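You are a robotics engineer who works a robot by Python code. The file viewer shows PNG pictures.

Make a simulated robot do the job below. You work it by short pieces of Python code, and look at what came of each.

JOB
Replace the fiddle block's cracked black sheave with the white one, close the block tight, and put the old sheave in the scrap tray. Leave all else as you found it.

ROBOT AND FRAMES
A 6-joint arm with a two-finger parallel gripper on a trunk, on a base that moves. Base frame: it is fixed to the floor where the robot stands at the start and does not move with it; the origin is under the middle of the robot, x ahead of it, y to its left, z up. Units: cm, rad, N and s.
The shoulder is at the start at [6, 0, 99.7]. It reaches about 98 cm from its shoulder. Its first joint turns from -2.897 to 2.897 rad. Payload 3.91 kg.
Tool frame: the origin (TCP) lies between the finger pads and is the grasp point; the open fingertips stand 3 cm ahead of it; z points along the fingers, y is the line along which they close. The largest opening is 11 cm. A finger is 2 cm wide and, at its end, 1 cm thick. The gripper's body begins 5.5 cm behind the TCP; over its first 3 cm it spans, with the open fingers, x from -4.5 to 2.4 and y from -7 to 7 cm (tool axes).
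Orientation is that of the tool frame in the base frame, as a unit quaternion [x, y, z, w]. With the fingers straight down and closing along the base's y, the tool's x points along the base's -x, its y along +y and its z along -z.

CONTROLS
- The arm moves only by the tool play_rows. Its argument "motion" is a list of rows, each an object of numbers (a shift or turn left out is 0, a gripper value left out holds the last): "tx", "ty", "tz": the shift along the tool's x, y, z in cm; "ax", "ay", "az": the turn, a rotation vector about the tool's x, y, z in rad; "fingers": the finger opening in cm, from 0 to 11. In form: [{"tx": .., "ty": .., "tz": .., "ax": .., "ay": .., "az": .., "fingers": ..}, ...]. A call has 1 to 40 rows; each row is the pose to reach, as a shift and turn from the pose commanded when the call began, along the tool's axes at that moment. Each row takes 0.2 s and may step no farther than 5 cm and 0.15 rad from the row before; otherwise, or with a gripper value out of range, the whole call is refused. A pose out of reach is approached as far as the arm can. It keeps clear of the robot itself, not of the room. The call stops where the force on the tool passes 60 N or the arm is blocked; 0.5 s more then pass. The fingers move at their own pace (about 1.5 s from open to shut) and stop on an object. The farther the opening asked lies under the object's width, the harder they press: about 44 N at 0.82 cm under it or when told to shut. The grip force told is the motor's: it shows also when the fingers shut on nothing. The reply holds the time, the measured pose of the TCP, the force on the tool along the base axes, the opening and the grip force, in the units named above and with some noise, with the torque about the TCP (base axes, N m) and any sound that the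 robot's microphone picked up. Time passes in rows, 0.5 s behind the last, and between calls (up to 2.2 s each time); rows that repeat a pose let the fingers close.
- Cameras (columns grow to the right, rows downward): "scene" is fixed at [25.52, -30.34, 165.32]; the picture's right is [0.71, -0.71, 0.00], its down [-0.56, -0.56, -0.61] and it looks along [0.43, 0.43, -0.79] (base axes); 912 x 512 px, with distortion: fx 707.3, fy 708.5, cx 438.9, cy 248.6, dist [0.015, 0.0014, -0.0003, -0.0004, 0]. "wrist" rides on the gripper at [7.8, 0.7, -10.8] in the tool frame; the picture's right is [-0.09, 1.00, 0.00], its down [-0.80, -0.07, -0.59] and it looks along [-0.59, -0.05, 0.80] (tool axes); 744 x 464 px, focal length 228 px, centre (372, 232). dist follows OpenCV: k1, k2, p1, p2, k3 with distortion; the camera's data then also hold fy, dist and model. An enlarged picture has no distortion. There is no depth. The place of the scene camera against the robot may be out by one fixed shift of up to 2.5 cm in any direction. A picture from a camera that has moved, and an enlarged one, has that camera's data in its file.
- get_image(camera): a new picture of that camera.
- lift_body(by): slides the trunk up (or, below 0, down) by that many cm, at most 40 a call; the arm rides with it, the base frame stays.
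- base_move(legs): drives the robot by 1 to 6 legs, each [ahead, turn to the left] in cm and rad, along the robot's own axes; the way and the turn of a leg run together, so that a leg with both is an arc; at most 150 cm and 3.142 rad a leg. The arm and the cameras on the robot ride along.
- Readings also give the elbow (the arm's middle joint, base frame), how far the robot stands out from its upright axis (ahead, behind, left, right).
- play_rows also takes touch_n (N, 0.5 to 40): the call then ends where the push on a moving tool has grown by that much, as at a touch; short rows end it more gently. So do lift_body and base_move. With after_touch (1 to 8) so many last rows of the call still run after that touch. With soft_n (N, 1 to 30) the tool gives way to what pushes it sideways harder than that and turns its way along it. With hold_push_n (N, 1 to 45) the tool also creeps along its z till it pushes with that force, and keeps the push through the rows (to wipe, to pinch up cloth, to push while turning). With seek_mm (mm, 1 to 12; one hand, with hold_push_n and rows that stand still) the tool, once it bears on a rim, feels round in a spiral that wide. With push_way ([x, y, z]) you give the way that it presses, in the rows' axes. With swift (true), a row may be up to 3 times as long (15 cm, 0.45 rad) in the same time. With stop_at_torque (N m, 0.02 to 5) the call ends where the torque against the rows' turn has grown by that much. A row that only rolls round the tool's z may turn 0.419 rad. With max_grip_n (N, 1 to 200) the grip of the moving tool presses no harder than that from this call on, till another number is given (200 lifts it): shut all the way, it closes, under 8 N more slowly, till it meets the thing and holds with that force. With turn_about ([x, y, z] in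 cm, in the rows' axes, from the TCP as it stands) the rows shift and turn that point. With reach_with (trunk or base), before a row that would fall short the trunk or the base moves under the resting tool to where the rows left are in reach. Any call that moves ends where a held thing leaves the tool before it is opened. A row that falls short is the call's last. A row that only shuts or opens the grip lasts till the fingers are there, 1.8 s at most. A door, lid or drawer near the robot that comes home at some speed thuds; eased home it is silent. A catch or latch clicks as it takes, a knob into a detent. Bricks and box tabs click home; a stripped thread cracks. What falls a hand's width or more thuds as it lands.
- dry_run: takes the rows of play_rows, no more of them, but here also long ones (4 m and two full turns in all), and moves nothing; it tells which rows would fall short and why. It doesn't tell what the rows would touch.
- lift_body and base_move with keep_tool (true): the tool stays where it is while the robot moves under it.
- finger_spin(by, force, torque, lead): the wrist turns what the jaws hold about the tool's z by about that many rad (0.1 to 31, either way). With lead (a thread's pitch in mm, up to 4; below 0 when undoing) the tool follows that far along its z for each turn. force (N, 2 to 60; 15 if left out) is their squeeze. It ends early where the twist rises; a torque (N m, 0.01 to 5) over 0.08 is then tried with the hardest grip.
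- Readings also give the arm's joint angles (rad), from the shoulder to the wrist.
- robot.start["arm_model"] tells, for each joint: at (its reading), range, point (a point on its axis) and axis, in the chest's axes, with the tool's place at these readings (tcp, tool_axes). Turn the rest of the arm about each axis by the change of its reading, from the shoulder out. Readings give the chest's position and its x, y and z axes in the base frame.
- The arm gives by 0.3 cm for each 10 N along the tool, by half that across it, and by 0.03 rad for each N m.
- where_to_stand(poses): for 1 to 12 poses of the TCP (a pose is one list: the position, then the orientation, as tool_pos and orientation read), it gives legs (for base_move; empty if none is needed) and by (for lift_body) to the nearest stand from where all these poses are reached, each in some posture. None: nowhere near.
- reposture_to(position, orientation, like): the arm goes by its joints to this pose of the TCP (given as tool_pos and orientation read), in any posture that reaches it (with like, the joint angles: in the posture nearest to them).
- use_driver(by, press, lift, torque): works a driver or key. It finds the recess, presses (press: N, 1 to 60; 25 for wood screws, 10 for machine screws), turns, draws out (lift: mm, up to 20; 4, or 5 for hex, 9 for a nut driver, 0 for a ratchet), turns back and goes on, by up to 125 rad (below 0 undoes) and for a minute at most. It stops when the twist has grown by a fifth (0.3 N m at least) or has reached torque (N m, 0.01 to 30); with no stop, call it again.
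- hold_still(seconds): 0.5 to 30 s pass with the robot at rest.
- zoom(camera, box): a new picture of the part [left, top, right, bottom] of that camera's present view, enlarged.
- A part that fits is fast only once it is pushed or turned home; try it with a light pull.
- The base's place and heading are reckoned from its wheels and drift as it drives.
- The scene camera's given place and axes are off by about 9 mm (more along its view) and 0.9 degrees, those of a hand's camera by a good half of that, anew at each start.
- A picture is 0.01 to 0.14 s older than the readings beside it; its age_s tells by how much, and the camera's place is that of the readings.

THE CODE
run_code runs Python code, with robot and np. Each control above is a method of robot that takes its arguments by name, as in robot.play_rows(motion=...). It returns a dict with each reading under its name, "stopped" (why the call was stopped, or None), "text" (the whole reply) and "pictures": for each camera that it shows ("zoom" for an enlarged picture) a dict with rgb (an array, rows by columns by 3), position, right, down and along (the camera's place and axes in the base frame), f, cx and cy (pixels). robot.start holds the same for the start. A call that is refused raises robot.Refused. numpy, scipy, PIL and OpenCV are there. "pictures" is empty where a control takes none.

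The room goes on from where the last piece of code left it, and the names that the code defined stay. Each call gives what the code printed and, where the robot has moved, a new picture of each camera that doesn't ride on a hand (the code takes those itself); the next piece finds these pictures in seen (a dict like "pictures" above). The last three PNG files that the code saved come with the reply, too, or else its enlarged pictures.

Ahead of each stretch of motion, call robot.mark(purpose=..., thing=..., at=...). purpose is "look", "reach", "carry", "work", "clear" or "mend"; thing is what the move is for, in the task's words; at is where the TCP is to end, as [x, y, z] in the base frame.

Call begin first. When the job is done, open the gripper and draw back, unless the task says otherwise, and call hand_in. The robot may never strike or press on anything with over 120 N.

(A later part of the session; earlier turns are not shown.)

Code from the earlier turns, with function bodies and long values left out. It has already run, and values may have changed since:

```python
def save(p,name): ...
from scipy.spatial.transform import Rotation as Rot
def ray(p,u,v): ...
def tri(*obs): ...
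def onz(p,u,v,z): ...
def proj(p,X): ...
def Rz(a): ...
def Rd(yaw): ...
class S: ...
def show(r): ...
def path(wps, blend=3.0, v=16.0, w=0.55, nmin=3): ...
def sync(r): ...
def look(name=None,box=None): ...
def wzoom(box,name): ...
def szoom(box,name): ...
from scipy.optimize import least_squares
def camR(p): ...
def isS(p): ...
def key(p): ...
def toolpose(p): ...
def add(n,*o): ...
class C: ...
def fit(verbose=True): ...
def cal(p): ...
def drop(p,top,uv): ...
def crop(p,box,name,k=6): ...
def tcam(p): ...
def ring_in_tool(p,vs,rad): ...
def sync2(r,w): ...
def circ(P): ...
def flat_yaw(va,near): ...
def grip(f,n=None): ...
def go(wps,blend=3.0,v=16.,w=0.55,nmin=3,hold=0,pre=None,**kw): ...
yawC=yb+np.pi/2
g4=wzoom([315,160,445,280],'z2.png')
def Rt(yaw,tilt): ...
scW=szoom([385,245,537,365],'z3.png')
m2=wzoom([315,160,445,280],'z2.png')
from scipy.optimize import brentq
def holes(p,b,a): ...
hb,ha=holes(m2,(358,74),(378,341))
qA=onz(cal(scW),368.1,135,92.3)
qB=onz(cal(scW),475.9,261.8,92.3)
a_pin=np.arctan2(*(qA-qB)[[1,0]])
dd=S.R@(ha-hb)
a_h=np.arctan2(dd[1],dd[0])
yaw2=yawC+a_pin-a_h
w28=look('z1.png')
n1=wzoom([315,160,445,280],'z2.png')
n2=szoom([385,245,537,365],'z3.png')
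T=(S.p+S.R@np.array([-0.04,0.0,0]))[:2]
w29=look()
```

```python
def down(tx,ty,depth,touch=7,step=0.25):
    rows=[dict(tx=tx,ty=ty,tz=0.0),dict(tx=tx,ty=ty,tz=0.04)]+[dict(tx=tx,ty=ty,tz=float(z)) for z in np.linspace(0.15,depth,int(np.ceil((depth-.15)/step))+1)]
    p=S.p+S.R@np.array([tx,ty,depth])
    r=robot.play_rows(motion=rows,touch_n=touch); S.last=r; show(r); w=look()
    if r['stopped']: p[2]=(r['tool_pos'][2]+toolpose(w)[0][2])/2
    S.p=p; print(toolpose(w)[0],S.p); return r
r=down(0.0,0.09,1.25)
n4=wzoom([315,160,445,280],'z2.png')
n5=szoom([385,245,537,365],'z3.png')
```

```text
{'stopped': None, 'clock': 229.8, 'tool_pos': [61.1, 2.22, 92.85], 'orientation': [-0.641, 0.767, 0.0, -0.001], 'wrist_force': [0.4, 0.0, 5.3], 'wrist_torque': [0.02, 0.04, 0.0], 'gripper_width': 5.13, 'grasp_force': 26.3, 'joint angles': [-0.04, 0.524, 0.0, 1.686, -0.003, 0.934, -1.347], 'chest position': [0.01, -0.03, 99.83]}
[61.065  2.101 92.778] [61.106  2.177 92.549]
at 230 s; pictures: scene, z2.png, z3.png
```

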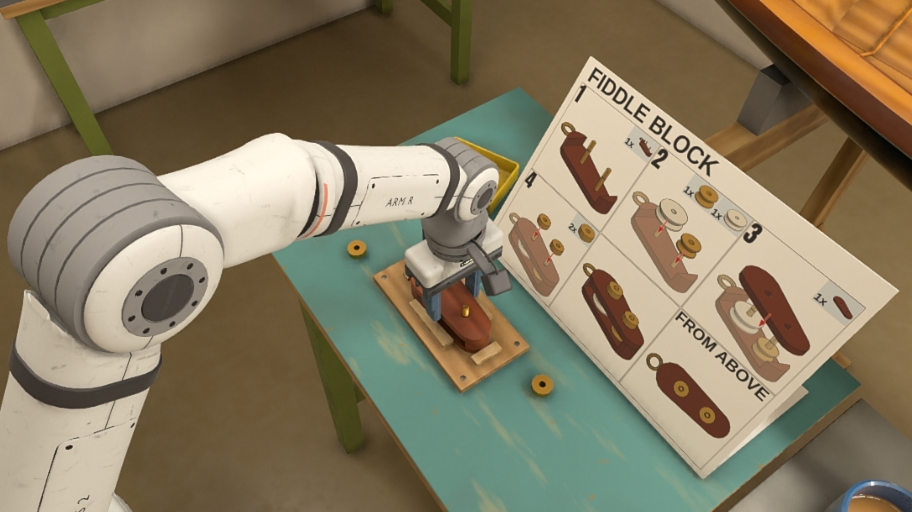

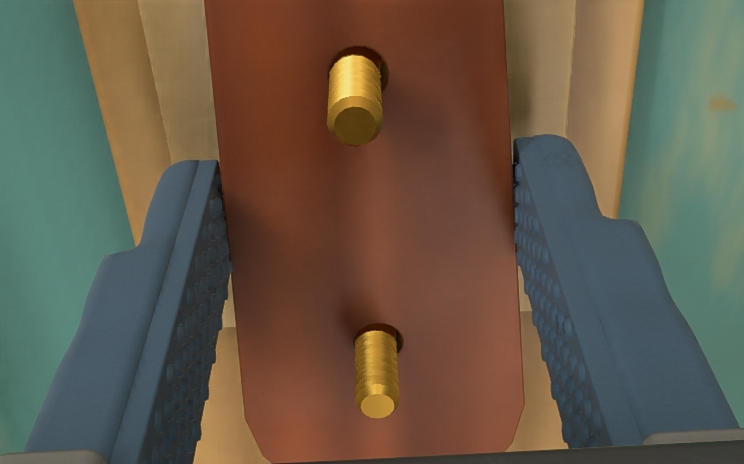

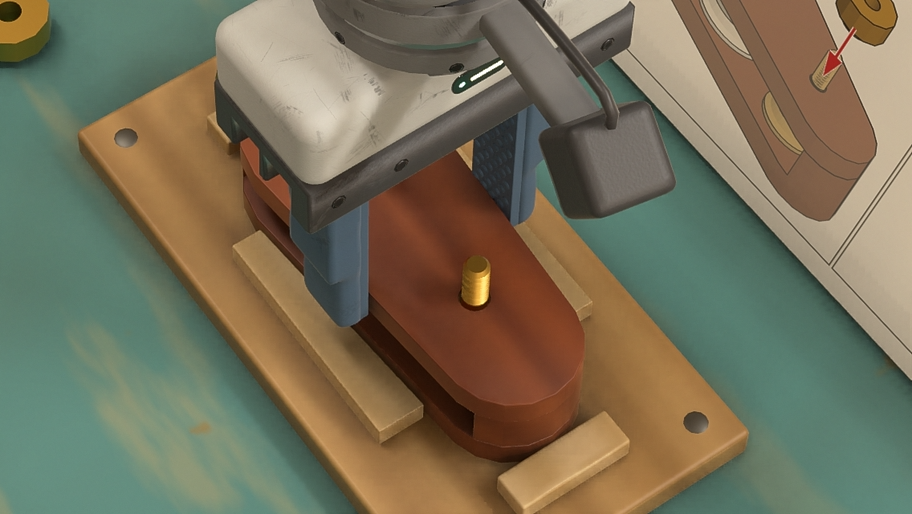

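```python
o1=szoom([281,205,433,290],'z1.png'); o2=szoom([466,342,618,427],'z2.png')
crop(o1,(376,180,536,340),'z1.png',5); crop(o2,(376,180,536,340),'z2.png',5)
```

```text
at 230 s; pictures: z1.png, z2.png
```

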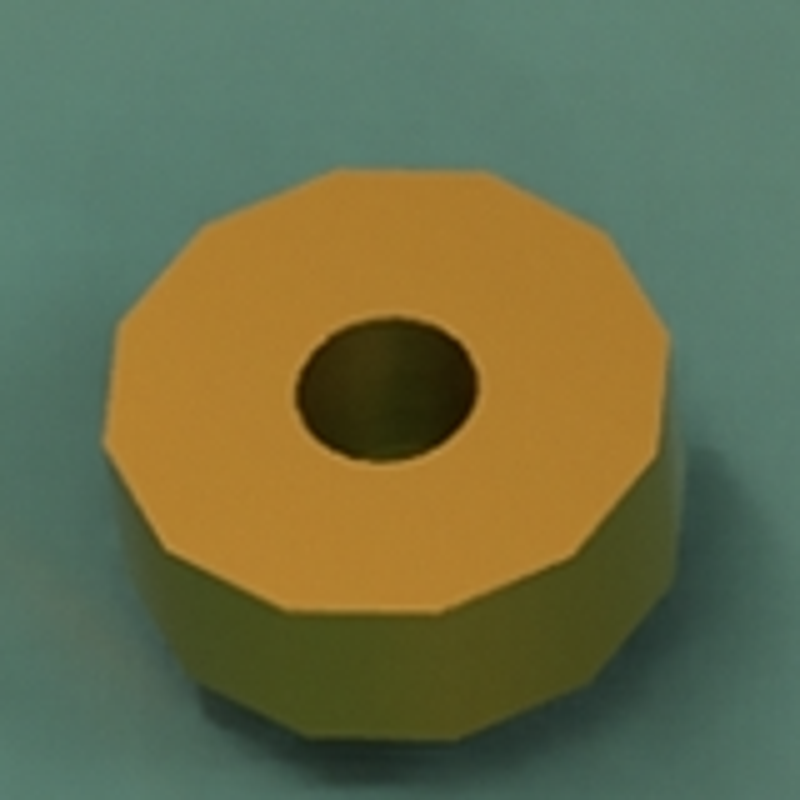

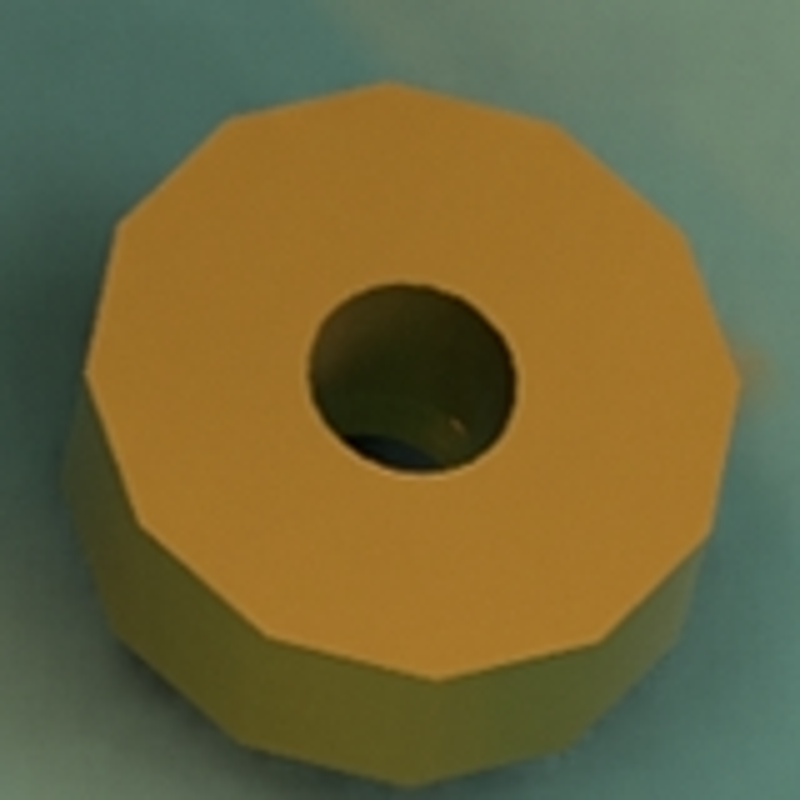

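```python
PAv=np.array([onz(cal(o1),376+u/5,180+v/5,87.17) for u,v in [(337,168),(488,172),(609,233),(670,337),(657,456),(575,556),(440,613),(286,609),(164,547),(103,441),(118,326),(204,227)]])
PBv=np.array([onz(cal(o2),376+u/5,180+v/5,87.17) for u,v in [(390,80),(552,124),(682,232),(741,382),(711,531),(600,640),(437,681),(268,637),(139,523),(85,373),(118,226),(228,120)]])
cA,_,vaA=circ(PAv); cB,_,vaB=circ(PBv); print(circ(PAv),circ(PBv))
yA=flat_yaw(vaA,1.4); yB=flat_yaw(vaB,1.15); print(yA,yB)
robot.mark(purpose='clear',thing="the fiddle block's top cheek",at=[*S.p[:2],96])
grip(6.8)
T=(cA+np.array([59.47,19.55]))/2+[0.03,0.05]
robot.mark(purpose='reach',thing="the fiddle block's second nut",at=[*T,89.08])
r=go([([*S.p[:2],98.0],None,6.8),([*T,97.0],Rd(yA),4.2),([*T,89.08],Rd(yA),4.0)],blend=[2.3,4],v=12)
w31=look()
p1=wzoom([320,160,450,250],'z2.png')
scC=szoom([385,245,537,365],'z3.png')
print(toolpose(w31))
```

```text
(array([59.47 , 19.232]), np.float64(1.3500150165241307), np.float64(-0.031132050679661544)) (array([ 61.559, -12.917]), np.float64(1.3439639078904977), np.float64(0.24137498019838585))
1.2778648883160855 1.026773143595834
{'stopped': None, 'clock': 230.8, 'tool_pos': [61.12, 2.22, 92.82], 'orientation': [-0.641, 0.767, 0.0, -0.001], 'wrist_force': [0.9, 1.1, 0.3], 'wrist_torque': [-0.01, 0.05, -0.01], 'gripper_width': 6.79, 'grasp_force': 0.1, 'joint angles': [-0.04, 0.524, 0.0, 1.686, -0.003, 0.934, -1.347], 'chest position': [0.05, -0.03, 99.82]}
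{'stopped': None, 'clock': 234.1, 'tool_pos': [59.46, 19.41, 89.05], 'orientation': [-0.6, 0.8, 0.002, -0.004], 'wrist_force': [-0.6, 0.4, -0.5], 'wrist_torque': [0.0, 0.02, 0.03], 'gripper_width': 4.0, 'grasp_force': 0.1, 'joint angles': [-0.349, 0.611, 0.0, 1.649, 0.002, 0.888, -0.939], 'chest position': [0.04, -0.03, 99.82]}
cmd [59.5   19.441 89.08 ]
(array([59.337, 19.379, 88.999]), array([[-0.28 , -0.96 , -0.008],
       [-0.96 ,  0.28 , -0.005],
       [ 0.007,  0.006, -1.   ]]))
at 234 s; pictures: scene, z2.png, z3.png
```

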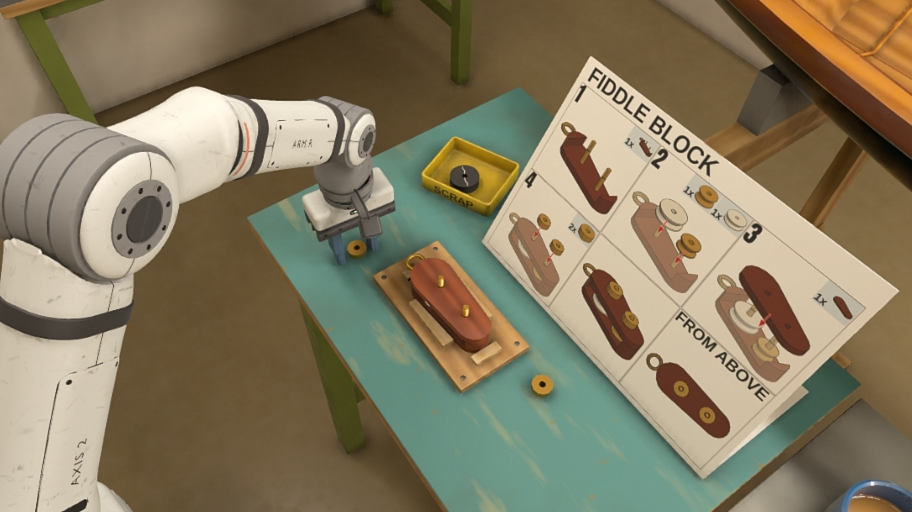

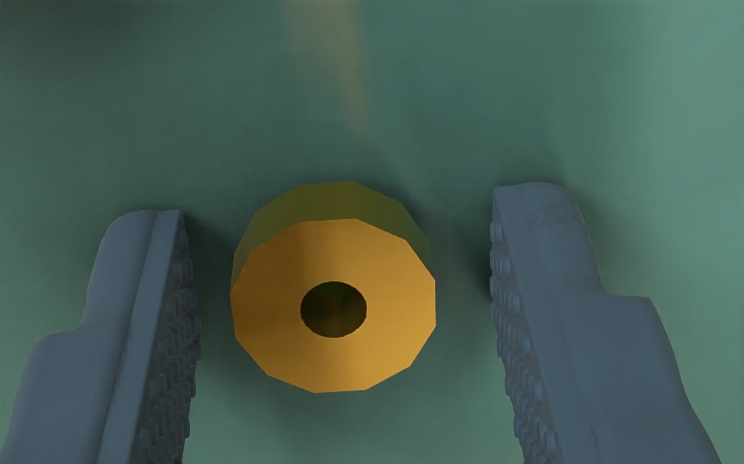

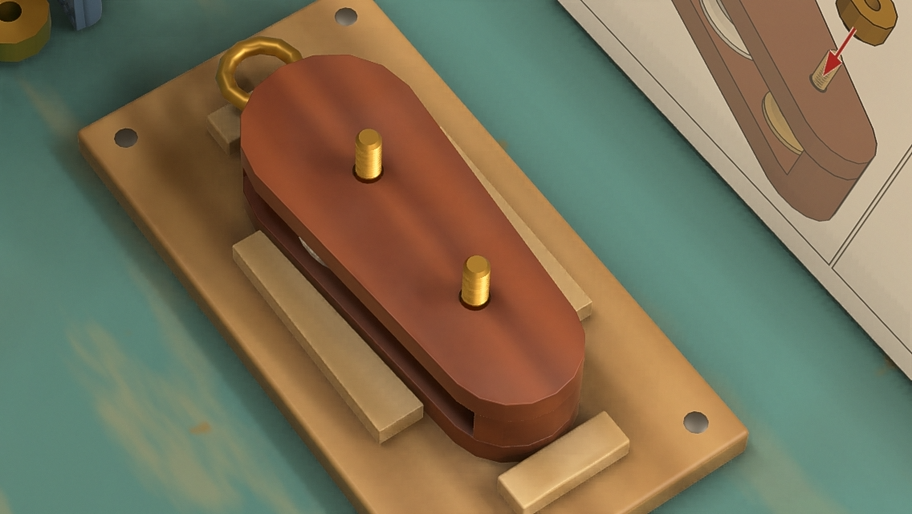

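```python
h=onz(tcam(p1),333.5,309.5,1.87); print(h)
S.R=Rot.from_rotvec([-0.004,0.004,0]).as_matrix()@S.R; print(S.R[:,2])
r=go([(S.p+S.R@np.array([h[0],h[1],0]),Rd(yA),3.0)],nmin=3,max_grip_n=25)
grip(0,25)
qA=onz(cal(scC),369,136.3,92.3); qB=onz(cal(scC),476.7,263.7,92.3); print(qA,qB)
T=qA[:2]+[0.02,0.12]
robot.mark(purpose='carry',thing="the fiddle block's second nut",at=[*T,94.3])
r=go([([*S.p[:2],97.8],None,None),([*T,98.0],None,None),([*T,96.0],None,None)],blend=[4.5,1.5],v=12)
w32=look('z1.png')
p2=wzoom([320,160,450,250],'z2.png')
p3=szoom([385,245,537,365],'z3.png')
print(toolpose(w32))
```

```text
[-0.048 -0.113  1.87 ]
[-0.004 -0.004 -1.   ]
{'stopped': None, 'clock': 234.8, 'tool_pos': [59.67, 19.31, 89.02], 'orientation': [-0.599, 0.801, 0.001, 0.002], 'wrist_force': [0.4, 0.1, -0.9], 'wrist_torque': [-0.02, -0.03, -0.01], 'gripper_width': 3.0, 'grasp_force': 0.1, 'joint angles': [-0.346, 0.611, 0.0, 1.651, 0.007, 0.878, -0.944], 'chest position': [0.05, -0.03, 99.82]}
cmd [59.622 19.454 89.079]
{'stopped': None, 'clock': 235.5, 'tool_pos': [59.68, 19.31, 89.02], 'orientation': [-0.6, 0.8, 0.002, 0.001], 'wrist_force': [-0.3, -0.1, 0.7], 'wrist_torque': [-0.01, 0.0, -0.01], 'gripper_width': 2.48, 'grasp_force': 25.6, 'joint angles': [-0.346, 0.613, 0.0, 1.651, 0.005, 0.88, -0.946], 'chest position': [0.04, -0.03, 99.82]}
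[61.679  4.781 92.3  ] [60.666 -0.593 92.3  ]
{'stopped': None, 'clock': 238.5, 'tool_pos': [61.82, 5.02, 95.99], 'orientation': [-0.6, 0.8, 0.002, 0.001], 'wrist_force': [-0.3, -0.2, -0.1], 'wrist_torque': [0.0, -0.02, -0.01], 'gripper_width': 2.48, 'grasp_force': 25.5, 'joint angles': [-0.089, 0.503, 0.0, 1.627, 0.005, 1.014, -1.203], 'chest position': [0.04, -0.03, 99.82]}
cmd [61.699  4.901 96.   ]
(array([61.713,  4.935, 96.002]), array([[-0.28 , -0.96 , -0.003],
       [-0.96 ,  0.28 ,  0.003],
       [-0.002,  0.003, -1.   ]]))
at 238 s; pictures: scene, z1.png, z2.png, z3.png
```

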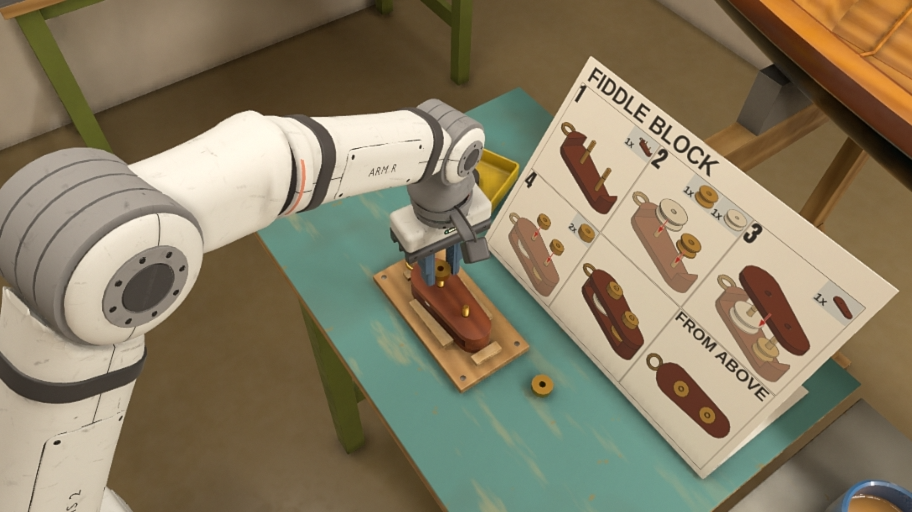

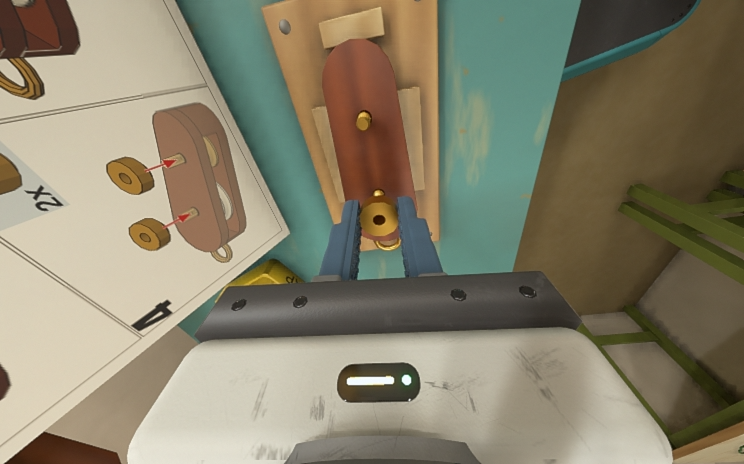

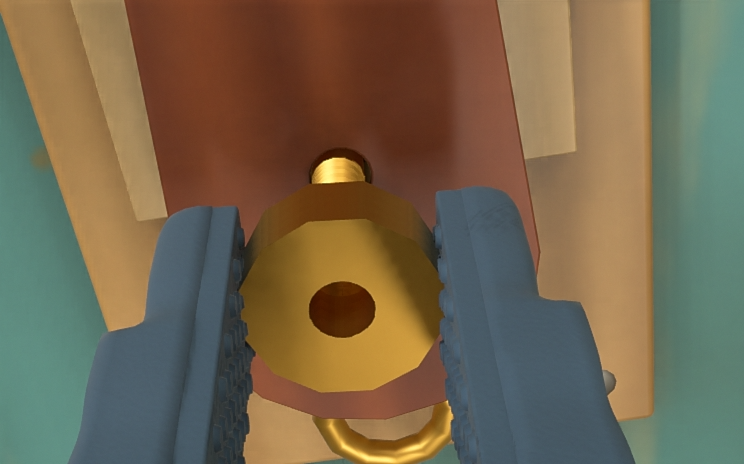

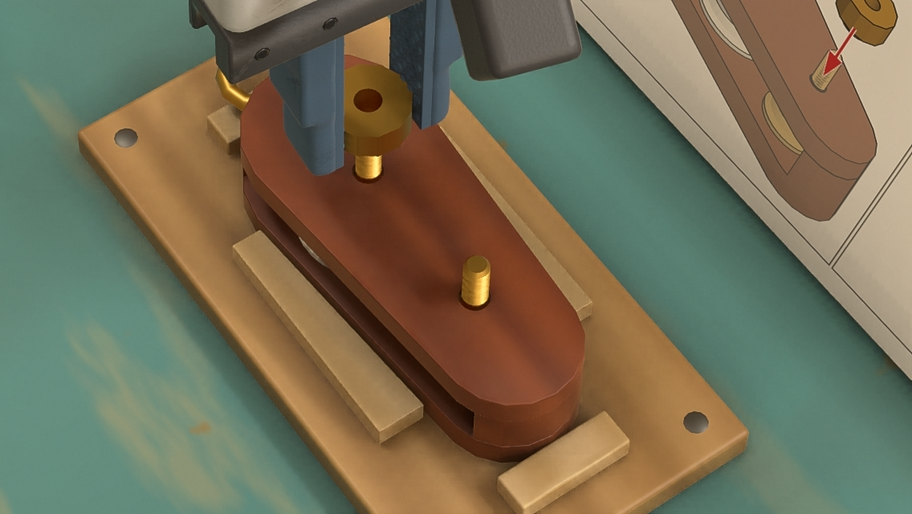

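```python
hn=onz(tcam(p2),342,309.5,1.87); e=onz(tcam(p2),338.5,157,5.38); print(hn,e,onz(tcam(p2),338.5,178,5.38))
print('scene',onz(cal(p3),368,100.5,94.13),qA)
print(tri((cal(p3),368,100.5),(cal(p2),342,309.5)))
```

```text
[-0.056 -0.004  1.87 ] [0.402 0.019 5.38 ] [ 0.055 -0.005  5.38 ]
scene [61.663  4.81  94.13 ] [61.679  4.781 92.3  ]
(array([61.682,  4.869, 94.185]), [0.08, 0.08])
at 238 s; pictures: none, as the robot has not moved
```

```python
T=(S.p+S.R@np.array([0.05,0.0,0]))[:2]
r=go([([*T,95.8],None,None),([*T,93.95],None,None)],blend=0.1,v=1.2,touch_n=5)
w33=look()
p4=wzoom([320,160,450,250],'z2.png')
p5=szoom([385,245,537,365],'z3.png')
print(toolpose(w33))
```

```text
{'stopped': "stopped in row 11: the force on the tool changed by as much as was asked; the commanded pose now lies on the row's line, as far along as the tool got", 'clock': 241.1, 'tool_pos': [61.73, 4.92, 94.14], 'orientation': [-0.6, 0.8, 0.002, 0.001], 'wrist_force': [0.3, 1.2, 1.1], 'wrist_torque': [0.03, 0.08, -0.02], 'gripper_width': 2.4, 'grasp_force': 23.1, 'joint angles': [-0.086, 0.522, 0.0, 1.644, 0.005, 0.977, -1.204], 'chest position': [0.04, -0.03, 99.81]}
cmd [61.685  4.853 94.14 ]
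(array([61.652,  4.882, 94.219]), array([[-0.281, -0.96 , -0.003],
       [-0.96 ,  0.281,  0.001],
       [-0.   ,  0.003, -1.   ]]))
at 241 s; pictures: scene, z2.png, z3.png
```

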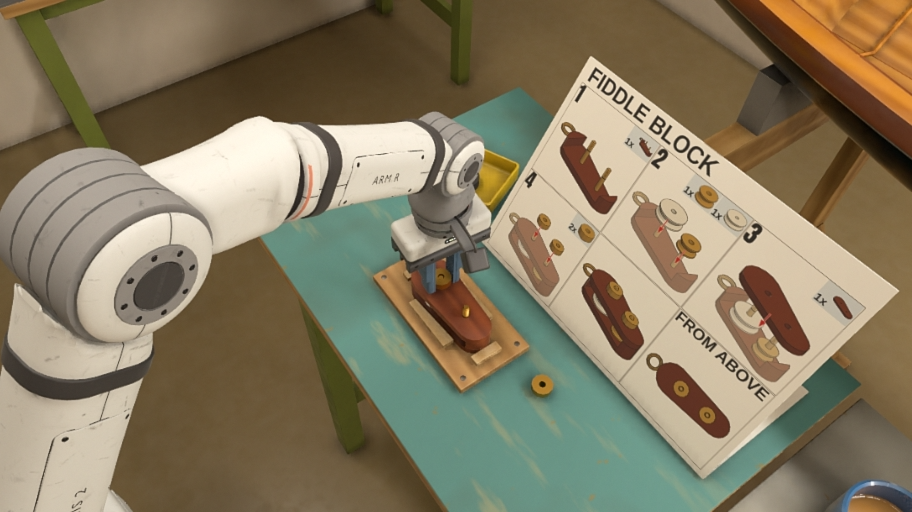

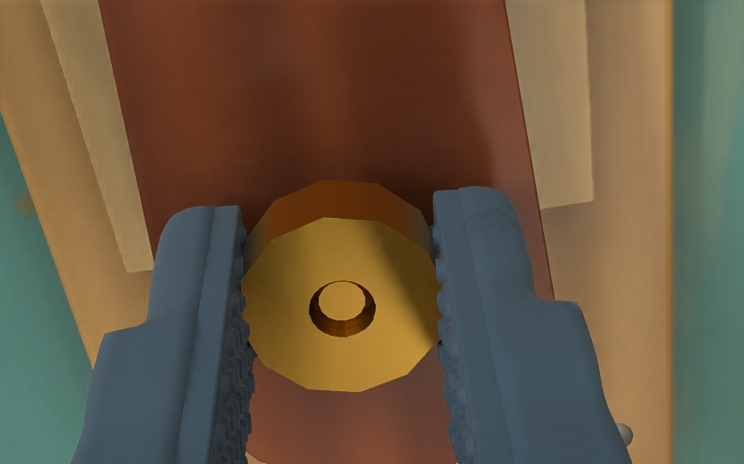

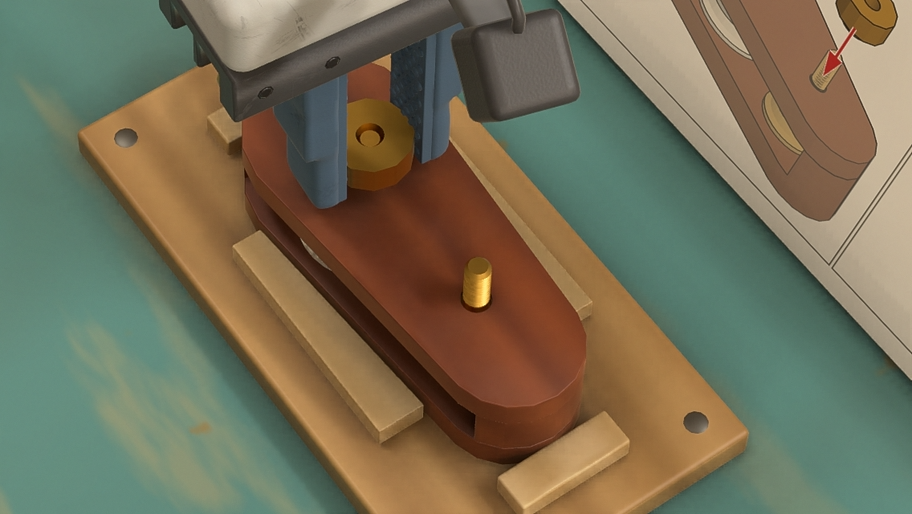

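```python
robot.mark(purpose='work',thing="the fiddle block's second nut",at=[*S.p[:2],93.8])
r=robot.finger_spin(by=31,force=20,torque=0.6,lead=0.9); S.last=r; print(r['text'])
w34=look('z1.png')
p6=wzoom([320,160,450,250],'z2.png')
p7=szoom([385,245,537,365],'z3.png')
print(toolpose(w34))
```

```text
clock: 312.5
tool_pos: [61.82, 4.92, 93.87]
orientation: [0.033, 0.999, -0.001, 0.006]
wrist_force: [0.5, -0.1, -0.3]
mean force: [-0.41, -0.05, 0.47]
wrist_torque: [0.03, -0.02, 0.0]
gripper_width: 3.81
grasp_force: 0.0
joint angles: [-0.087, 0.522, 0.0, 1.66, -0.002, 0.949, 0.152]
elbow: [29.03, 1.77, 132.55]
trunk travel left (down, up): [-42.2, 18.8]
robot x, y, heading: [-0.28, -0.14, 0.004]
stands out: [66.3, 26.0, 26.3, 26.3]
chest position: [0.05, -0.03, 99.82]
chest axes: [[1.0, 0.0001, -0.0002], [-0.0001, 1.0, 0.0], [0.0002, 0.0, 1.0]]
fingers rolled: 27.524
strokes: 12
stopped: the twist at the wrist rose to the torque asked for
(array([61.706,  4.694, 93.872]), array([[-0.998,  0.065,  0.008],
       [ 0.065,  0.998,  0.001],
       [-0.008,  0.001, -1.   ]]))
at 313 s; pictures: scene, z1.png, z2.png, z3.png
```

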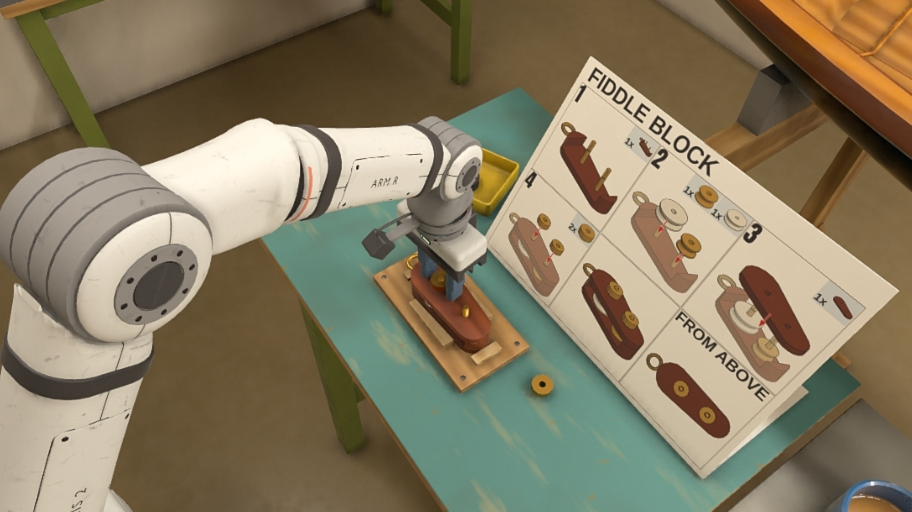

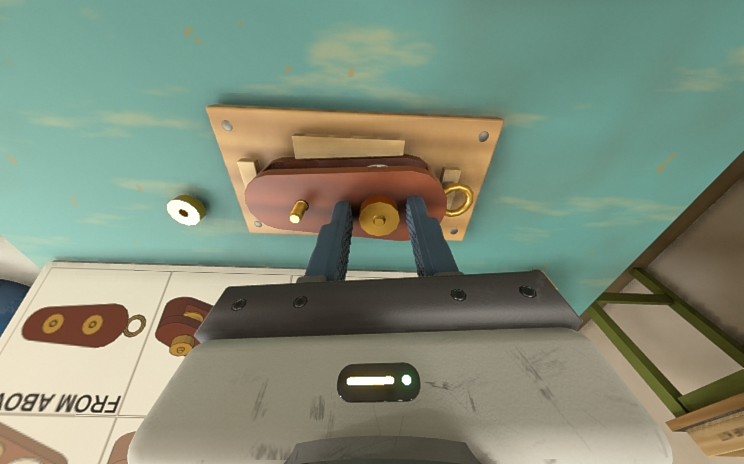

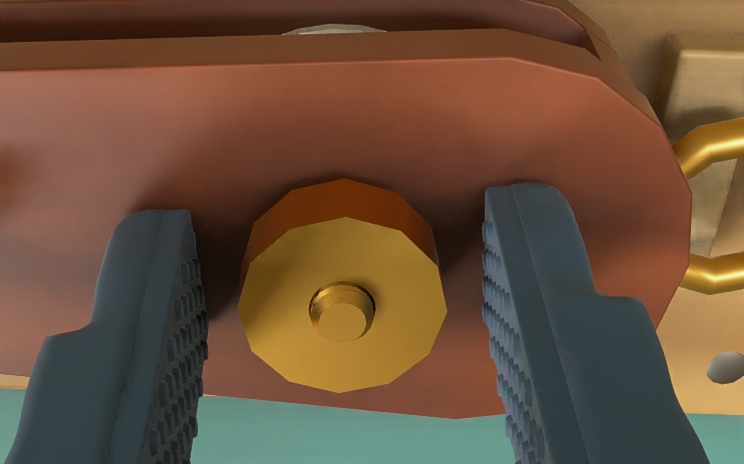

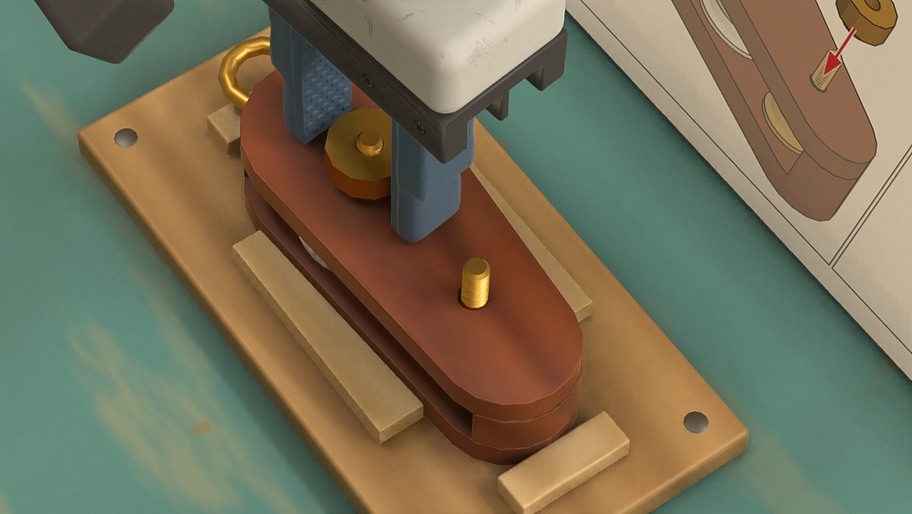

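```python
sync2(S.last,w34); S.f=3.9
yB=flat_yaw(vaB,0.0); print(yB)
T=np.array([61.6,-12.87])
robot.mark(purpose='reach',thing="the fiddle block's first nut",at=[*T,89.1])
r=go([([*S.p[:2],98.0],None,3.9),([*T,97.6],Rd(yB),4.2),([*T,89.1],Rd(yB),4.2)],blend=[2.0,4],v=12)
w35=look()
q1=wzoom([320,160,450,250],'z2.png')
q2=szoom([440,290,620,420],'z3.png')
print(toolpose(w35))
```

```text
-0.020424407600763583
{'stopped': None, 'clock': 315.7, 'tool_pos': [61.75, -12.64, 89.18], 'orientation': [0.009, 1.0, 0.0, 0.0], 'wrist_force': [0.6, 0.7, 0.3], 'wrist_torque': [0.0, 0.02, -0.01], 'gripper_width': 4.14, 'grasp_force': 0.1, 'joint angles': [0.225, 0.613, 0.0, 1.646, 0.0, 0.885, -0.206], 'chest position': [0.06, -0.03, 99.82]}
cmd [ 61.6  -12.87  89.1 ]
(array([ 61.555, -12.687,  89.136]), array([[-1.   ,  0.017, -0.003],
       [ 0.017,  1.   ,  0.   ],
       [ 0.003,  0.   , -1.   ]]))
at 316 s; pictures: scene, z2.png, z3.png
```

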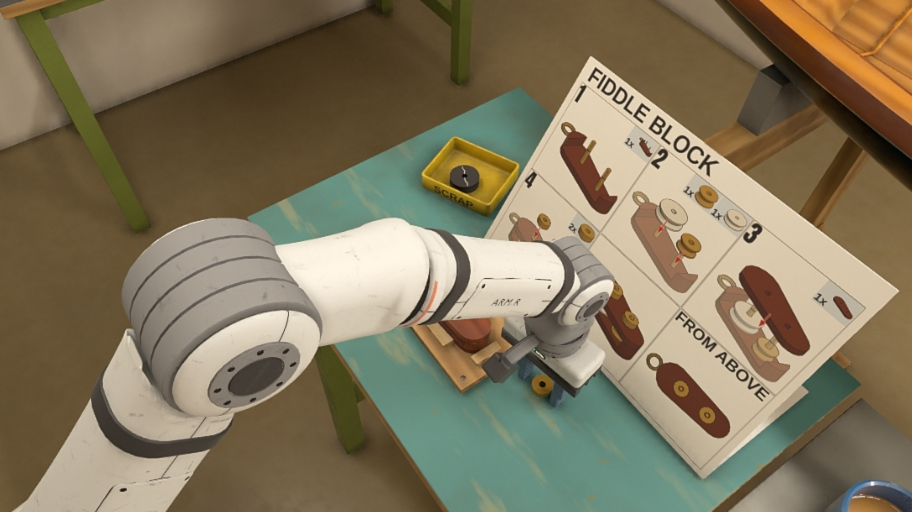

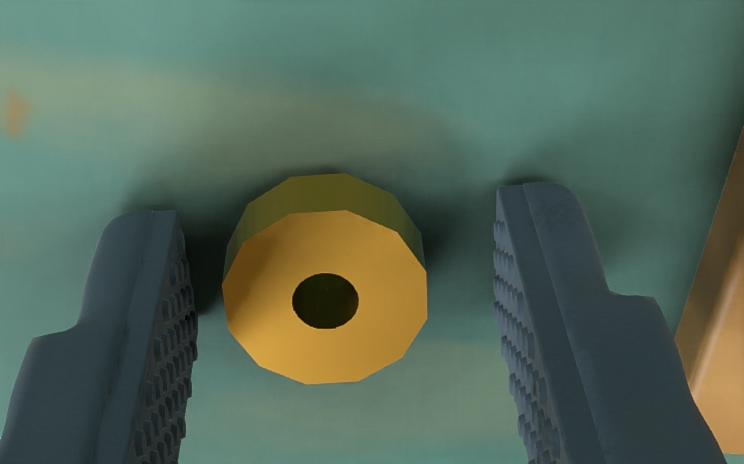

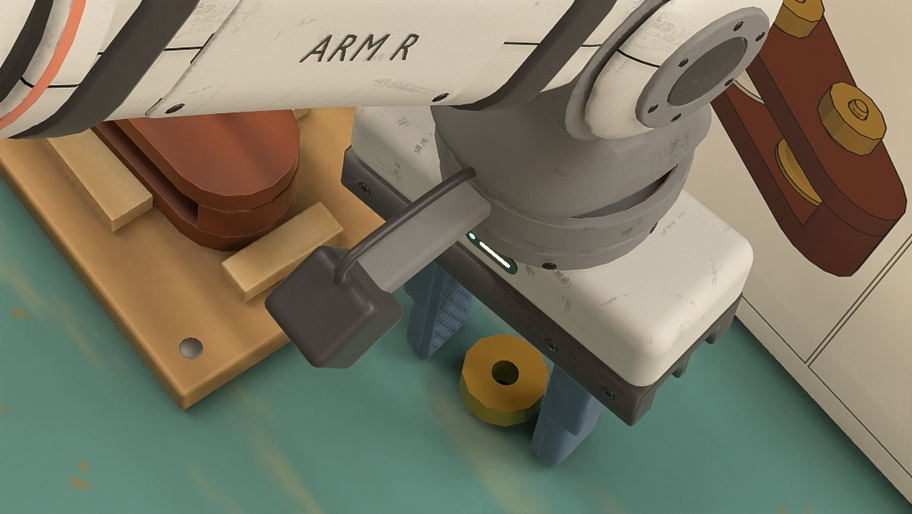

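```python
h=onz(tcam(q1),325,301,1.97); print(h)
S.p=S.p+[0.03,0.13,0.04]
r=go([(S.p+S.R@np.array([h[0],h[1],0.03]),None,3.0)],nmin=3,max_grip_n=25)
grip(0,25)
qB=onz(cal(p7),476.3,266,92.3); print(qB)
T=qB[:2]+[0.0,0.06]
robot.mark(purpose='carry',thing="the fiddle block's first nut",at=[*T,94.3])
r=go([([*S.p[:2],97.9],None,None),([*T,98.1],None,None),([*T,96.1],None,None)],blend=[4.0,1.5],v=12)
w36=look('z1.png')
q3=wzoom([320,160,450,250],'z2.png')
q4=szoom([385,245,537,365],'z3.png')
print(toolpose(w36))
```

```text
[ 0.026 -0.216  1.97 ]
{'stopped': None, 'clock': 316.7, 'tool_pos': [61.61, -12.97, 88.98], 'orientation': [0.009, 1.0, 0.0, 0.0], 'wrist_force': [0.2, 0.2, -0.4], 'wrist_torque': [0.02, 0.02, -0.03], 'gripper_width': 3.01, 'grasp_force': 0.0, 'joint angles': [0.229, 0.614, 0.0, 1.644, -0.002, 0.883, -0.209], 'chest position': [0.05, -0.04, 99.82]}
cmd [ 61.6   -12.956  89.11 ]
{'stopped': None, 'clock': 317.7, 'tool_pos': [61.62, -12.98, 88.96], 'orientation': [0.009, 1.0, -0.002, -0.002], 'wrist_force': [-0.1, 0.7, 0.9], 'wrist_torque': [0.0, -0.01, -0.02], 'gripper_width': 2.49, 'grasp_force': 26.5, 'joint angles': [0.229, 0.616, 0.0, 1.642, -0.002, 0.885, -0.209], 'chest position': [0.04, -0.03, 99.82]}
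[60.601 -0.638 92.3  ]
{'stopped': None, 'clock': 320.5, 'tool_pos': [60.54, -0.78, 95.99], 'orientation': [0.009, 1.0, -0.002, -0.002], 'wrist_force': [-1.0, 0.1, -0.5], 'wrist_torque': [0.0, 0.0, 0.0], 'gripper_width': 2.49, 'grasp_force': 25.8, 'joint angles': [0.014, 0.469, 0.0, 1.681, -0.002, 0.995, 0.005], 'chest position': [0.04, -0.03, 99.82]}
cmd [60.601 -0.578 96.1  ]
(array([60.385, -0.773, 96.083]), array([[-1.   ,  0.019, -0.005],
       [ 0.019,  1.   ,  0.   ],
       [ 0.005,  0.   , -1.   ]]))
at 320 s; pictures: scene, z1.png, z2.png, z3.png
```

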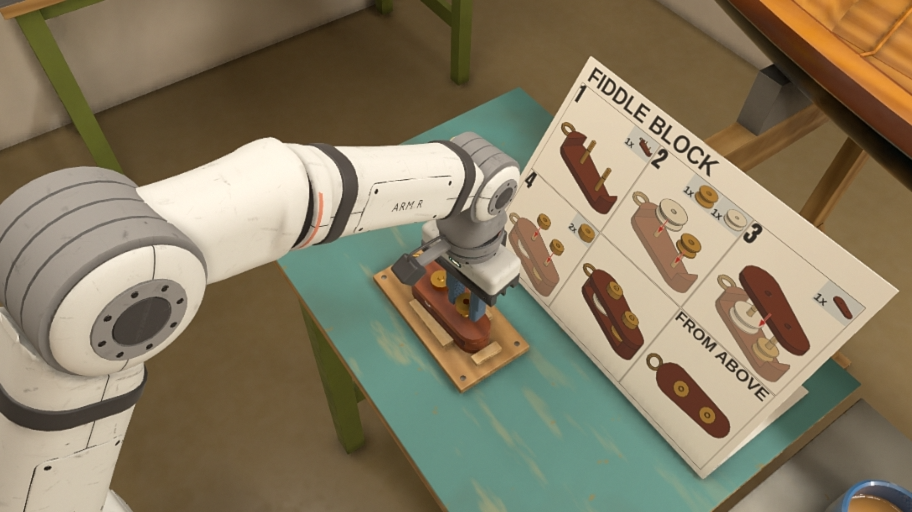

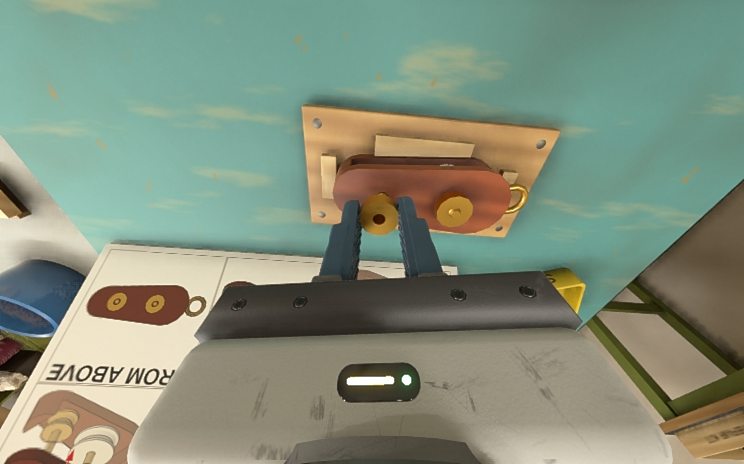

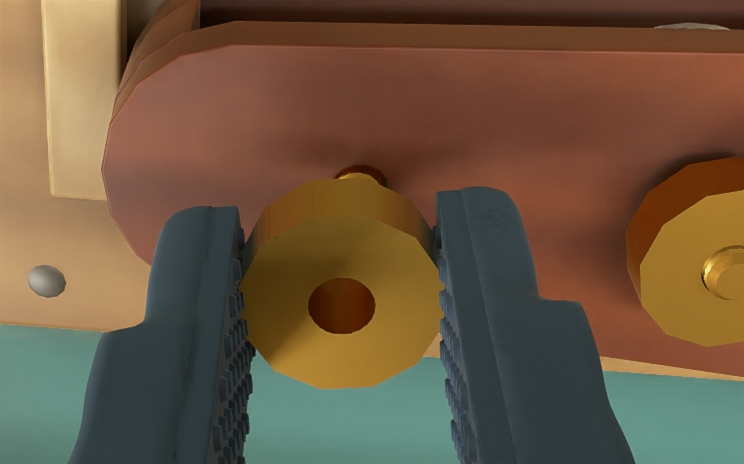

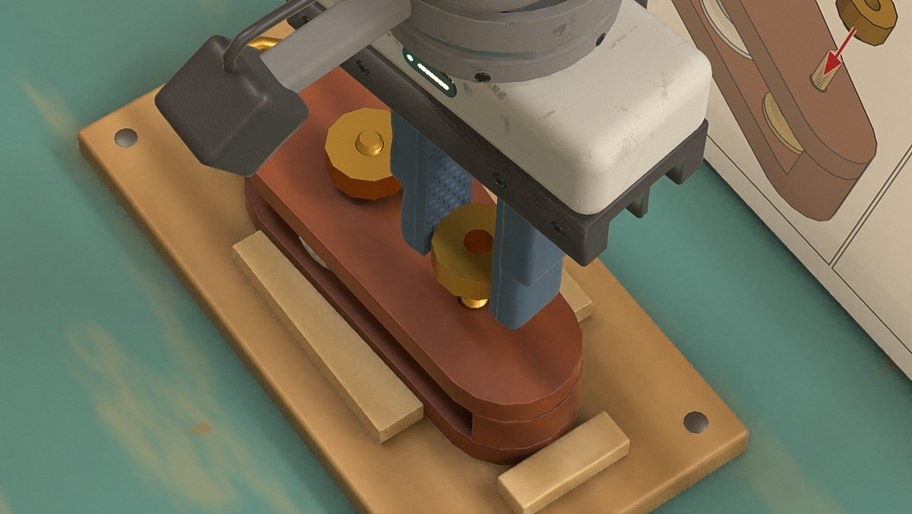

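```python
hn=onz(tcam(q3),342,306,1.85); e=onz(tcam(q3),359,173,5.42); print(hn,e)
dw=S.R@(e-[0.39,0,0]-hn); print('wrist',dw)
ds=qB-onz(cal(q4),479.5,242.5,94.19); print('scene',ds)
print(tri((cal(q4),479.5,242.5),(cal(q3),342,306)))
crop(q3,(310,145,410,215),'z1.png',8)
```

```text
[0.01 0.   1.85] [0.094 0.31  5.42 ]
wrist [ 0.312  0.303 -3.57 ]
scene [ 0.275  0.306 -1.89 ]
(array([60.523, -0.798, 93.896]), [0.05, 0.05])
at 320 s; pictures: z1.png
```

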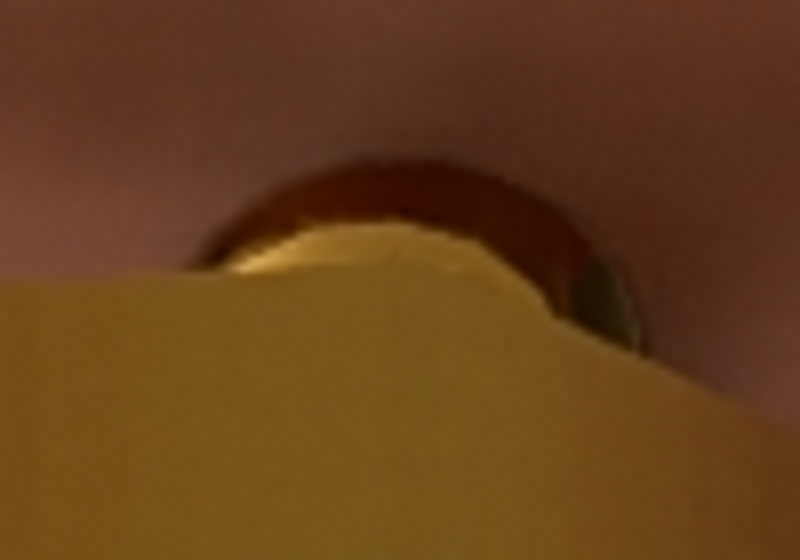

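```python
q5=wzoom([295,70,565,250],'z1.png')
for n in ('h1','h2','h3','h4','t2','t3'): print(n,proj(cal(q5),C.X[n]))
```

```text
h1 [653.37  190.442]
h2 [ 78.312 137.015]
h3 [546.515 407.008]
h4 [ 90.953 371.403]
t2 [376.416  33.258]
t3 [236.192  17.806]
at 320 s; pictures: z1.png
```

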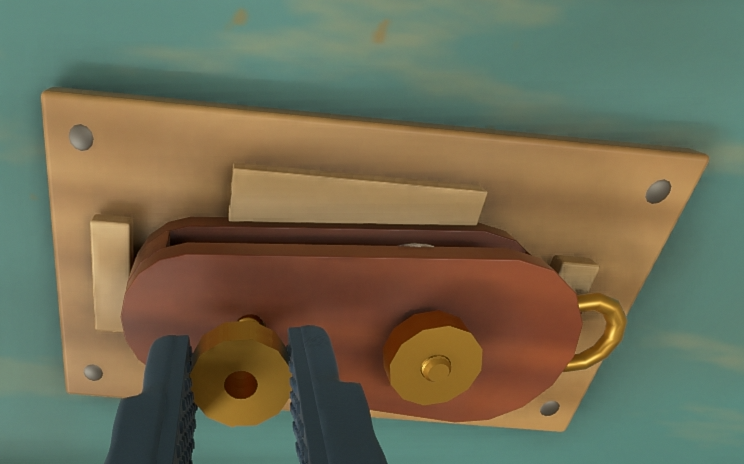

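```python
ob={'h1':(658,191.5),'h2':(81,137.5),'h3':(549.5,408),'h4':(93.5,372.5),'t2':(380,33.5),'t3':(240,18)}
tp,tR=toolpose(q5)
def f(x):
    R=Rot.from_rotvec(x[3:]).as_matrix()@tR
    return np.r_[np.concatenate([(proj(tcam(q5),R.T@(C.X[n]-tp-x[:3]))-uv)/0.6 for n,uv in ob.items()]),x[3:]/0.002]
s=least_squares(f,np.zeros(6)); tp2=tp+s.x[:3]; print(tp2,s.x[3:],s.fun)
e=onz(tcam(q3),358.5,173,tp2[2]-90.6); dw=(S.R@(e-[0.39,0,0]-hn))[:2]
ds=(qB-onz(cal(q4),479.5,242.5,tp2[2]-1.85))[:2]; print(dw,ds)
d=(dw+ds)/2; assert np.linalg.norm(dw-ds)<0.12
T=S.p[:2]+d
r=go([([*T,95.85],None,None)],v=1.2)
w37=look()
q6=wzoom([320,160,450,250],'z2.png')
q7=szoom([385,245,537,365],'z3.png')
print(toolpose(w37))
```

```text
[60.367 -0.874 96.014] [-0. -0.  0.] [-0.348 -0.379  0.297  0.145  0.341  0.205 -0.488 -0.201  0.61   0.133
 -0.45   0.08  -0.059 -0.142  0.095]
[0.308 0.296] [0.262 0.295]
{'stopped': None, 'clock': 321.7, 'tool_pos': [60.78, -0.42, 95.79], 'orientation': [0.009, 1.0, -0.001, -0.001], 'wrist_force': [0.3, -0.3, -0.4], 'wrist_torque': [-0.02, 0.01, 0.02], 'gripper_width': 2.49, 'grasp_force': 25.2, 'joint angles': [0.007, 0.48, 0.0, 1.67, -0.002, 0.993, 0.012], 'chest position': [0.06, -0.02, 99.82]}
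cmd [60.886 -0.283 95.85 ]
(array([60.669, -0.526, 95.789]), array([[-1.   ,  0.017, -0.005],
       [ 0.017,  1.   , -0.001],
       [ 0.005, -0.001, -1.   ]]))
at 322 s; pictures: scene, z2.png, z3.png
```

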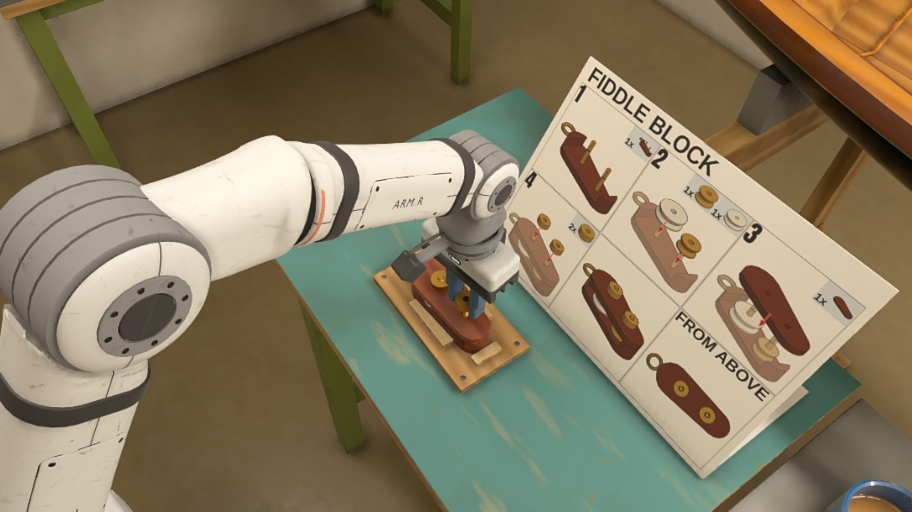

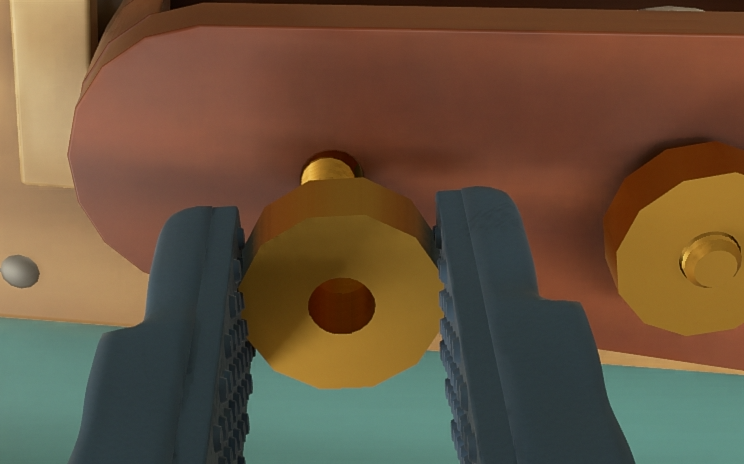

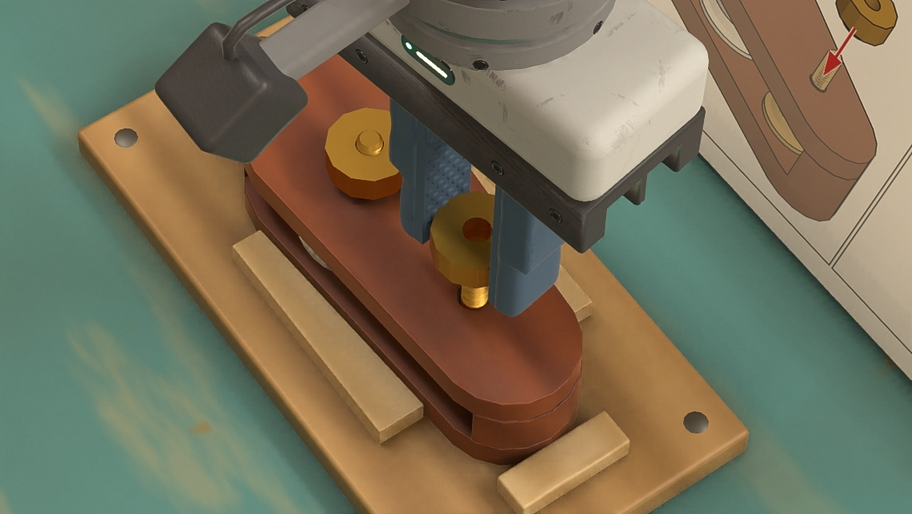

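```python
e=onz(tcam(q6),327.5,158,95.78-90.6); dw=(S.R@(e-[0.39,0,0]-hn))[:2]
ds=(qB-onz(cal(q7),477.5,230,95.78-1.85))[:2]; print(dw,ds)
d=(dw+ds)/2*0.9; assert np.linalg.norm(dw-ds)<0.12
T=S.p[:2]+d
rows=[dict(zip(('tx','ty','tz'),map(float,S.R.T@np.array([*d,-z])))) for z in (0.04,0.1,0.2,0.35,0.55,0.8,1.05,1.3,1.5,1.7,1.9)]
r=robot.play_rows(motion=rows,touch_n=5); S.last=r; show(r)
w38=look()
S.p=np.array([*T,(r['tool_pos'][2]+toolpose(w38)[0][2])/2 if r['stopped'] else S.p[2]-1.9])
q6=wzoom([320,160,450,250],'z2.png')
q7=szoom([385,245,537,365],'z3.png')
print(toolpose(w38))
```

```text
[-0.097 -0.139] [-0.122 -0.134]
{'stopped': "stopped in row 11: the force on the tool changed by as much as was asked; the commanded pose now lies on the row's line, as far along as the tool got", 'clock': 324.4, 'tool_pos': [60.69, -0.51, 94.42], 'orientation': [0.009, 1.0, 0.0, -0.001], 'wrist_force': [2.0, 1.0, 0.5], 'wrist_torque': [0.05, -0.01, -0.09], 'gripper_width': 2.44, 'grasp_force': 23.6, 'joint angles': [0.01, 0.494, 0.0, 1.689, 0.002, 0.96, 0.009], 'chest position': [0.05, -0.02, 99.81]}
(array([60.691, -0.644, 94.368]), array([[-1.   ,  0.02 , -0.004],
       [ 0.02 ,  1.   ,  0.001],
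       [ 0.004,  0.001, -1.   ]]))
at 324 s; pictures: scene, z2.png, z3.png
```

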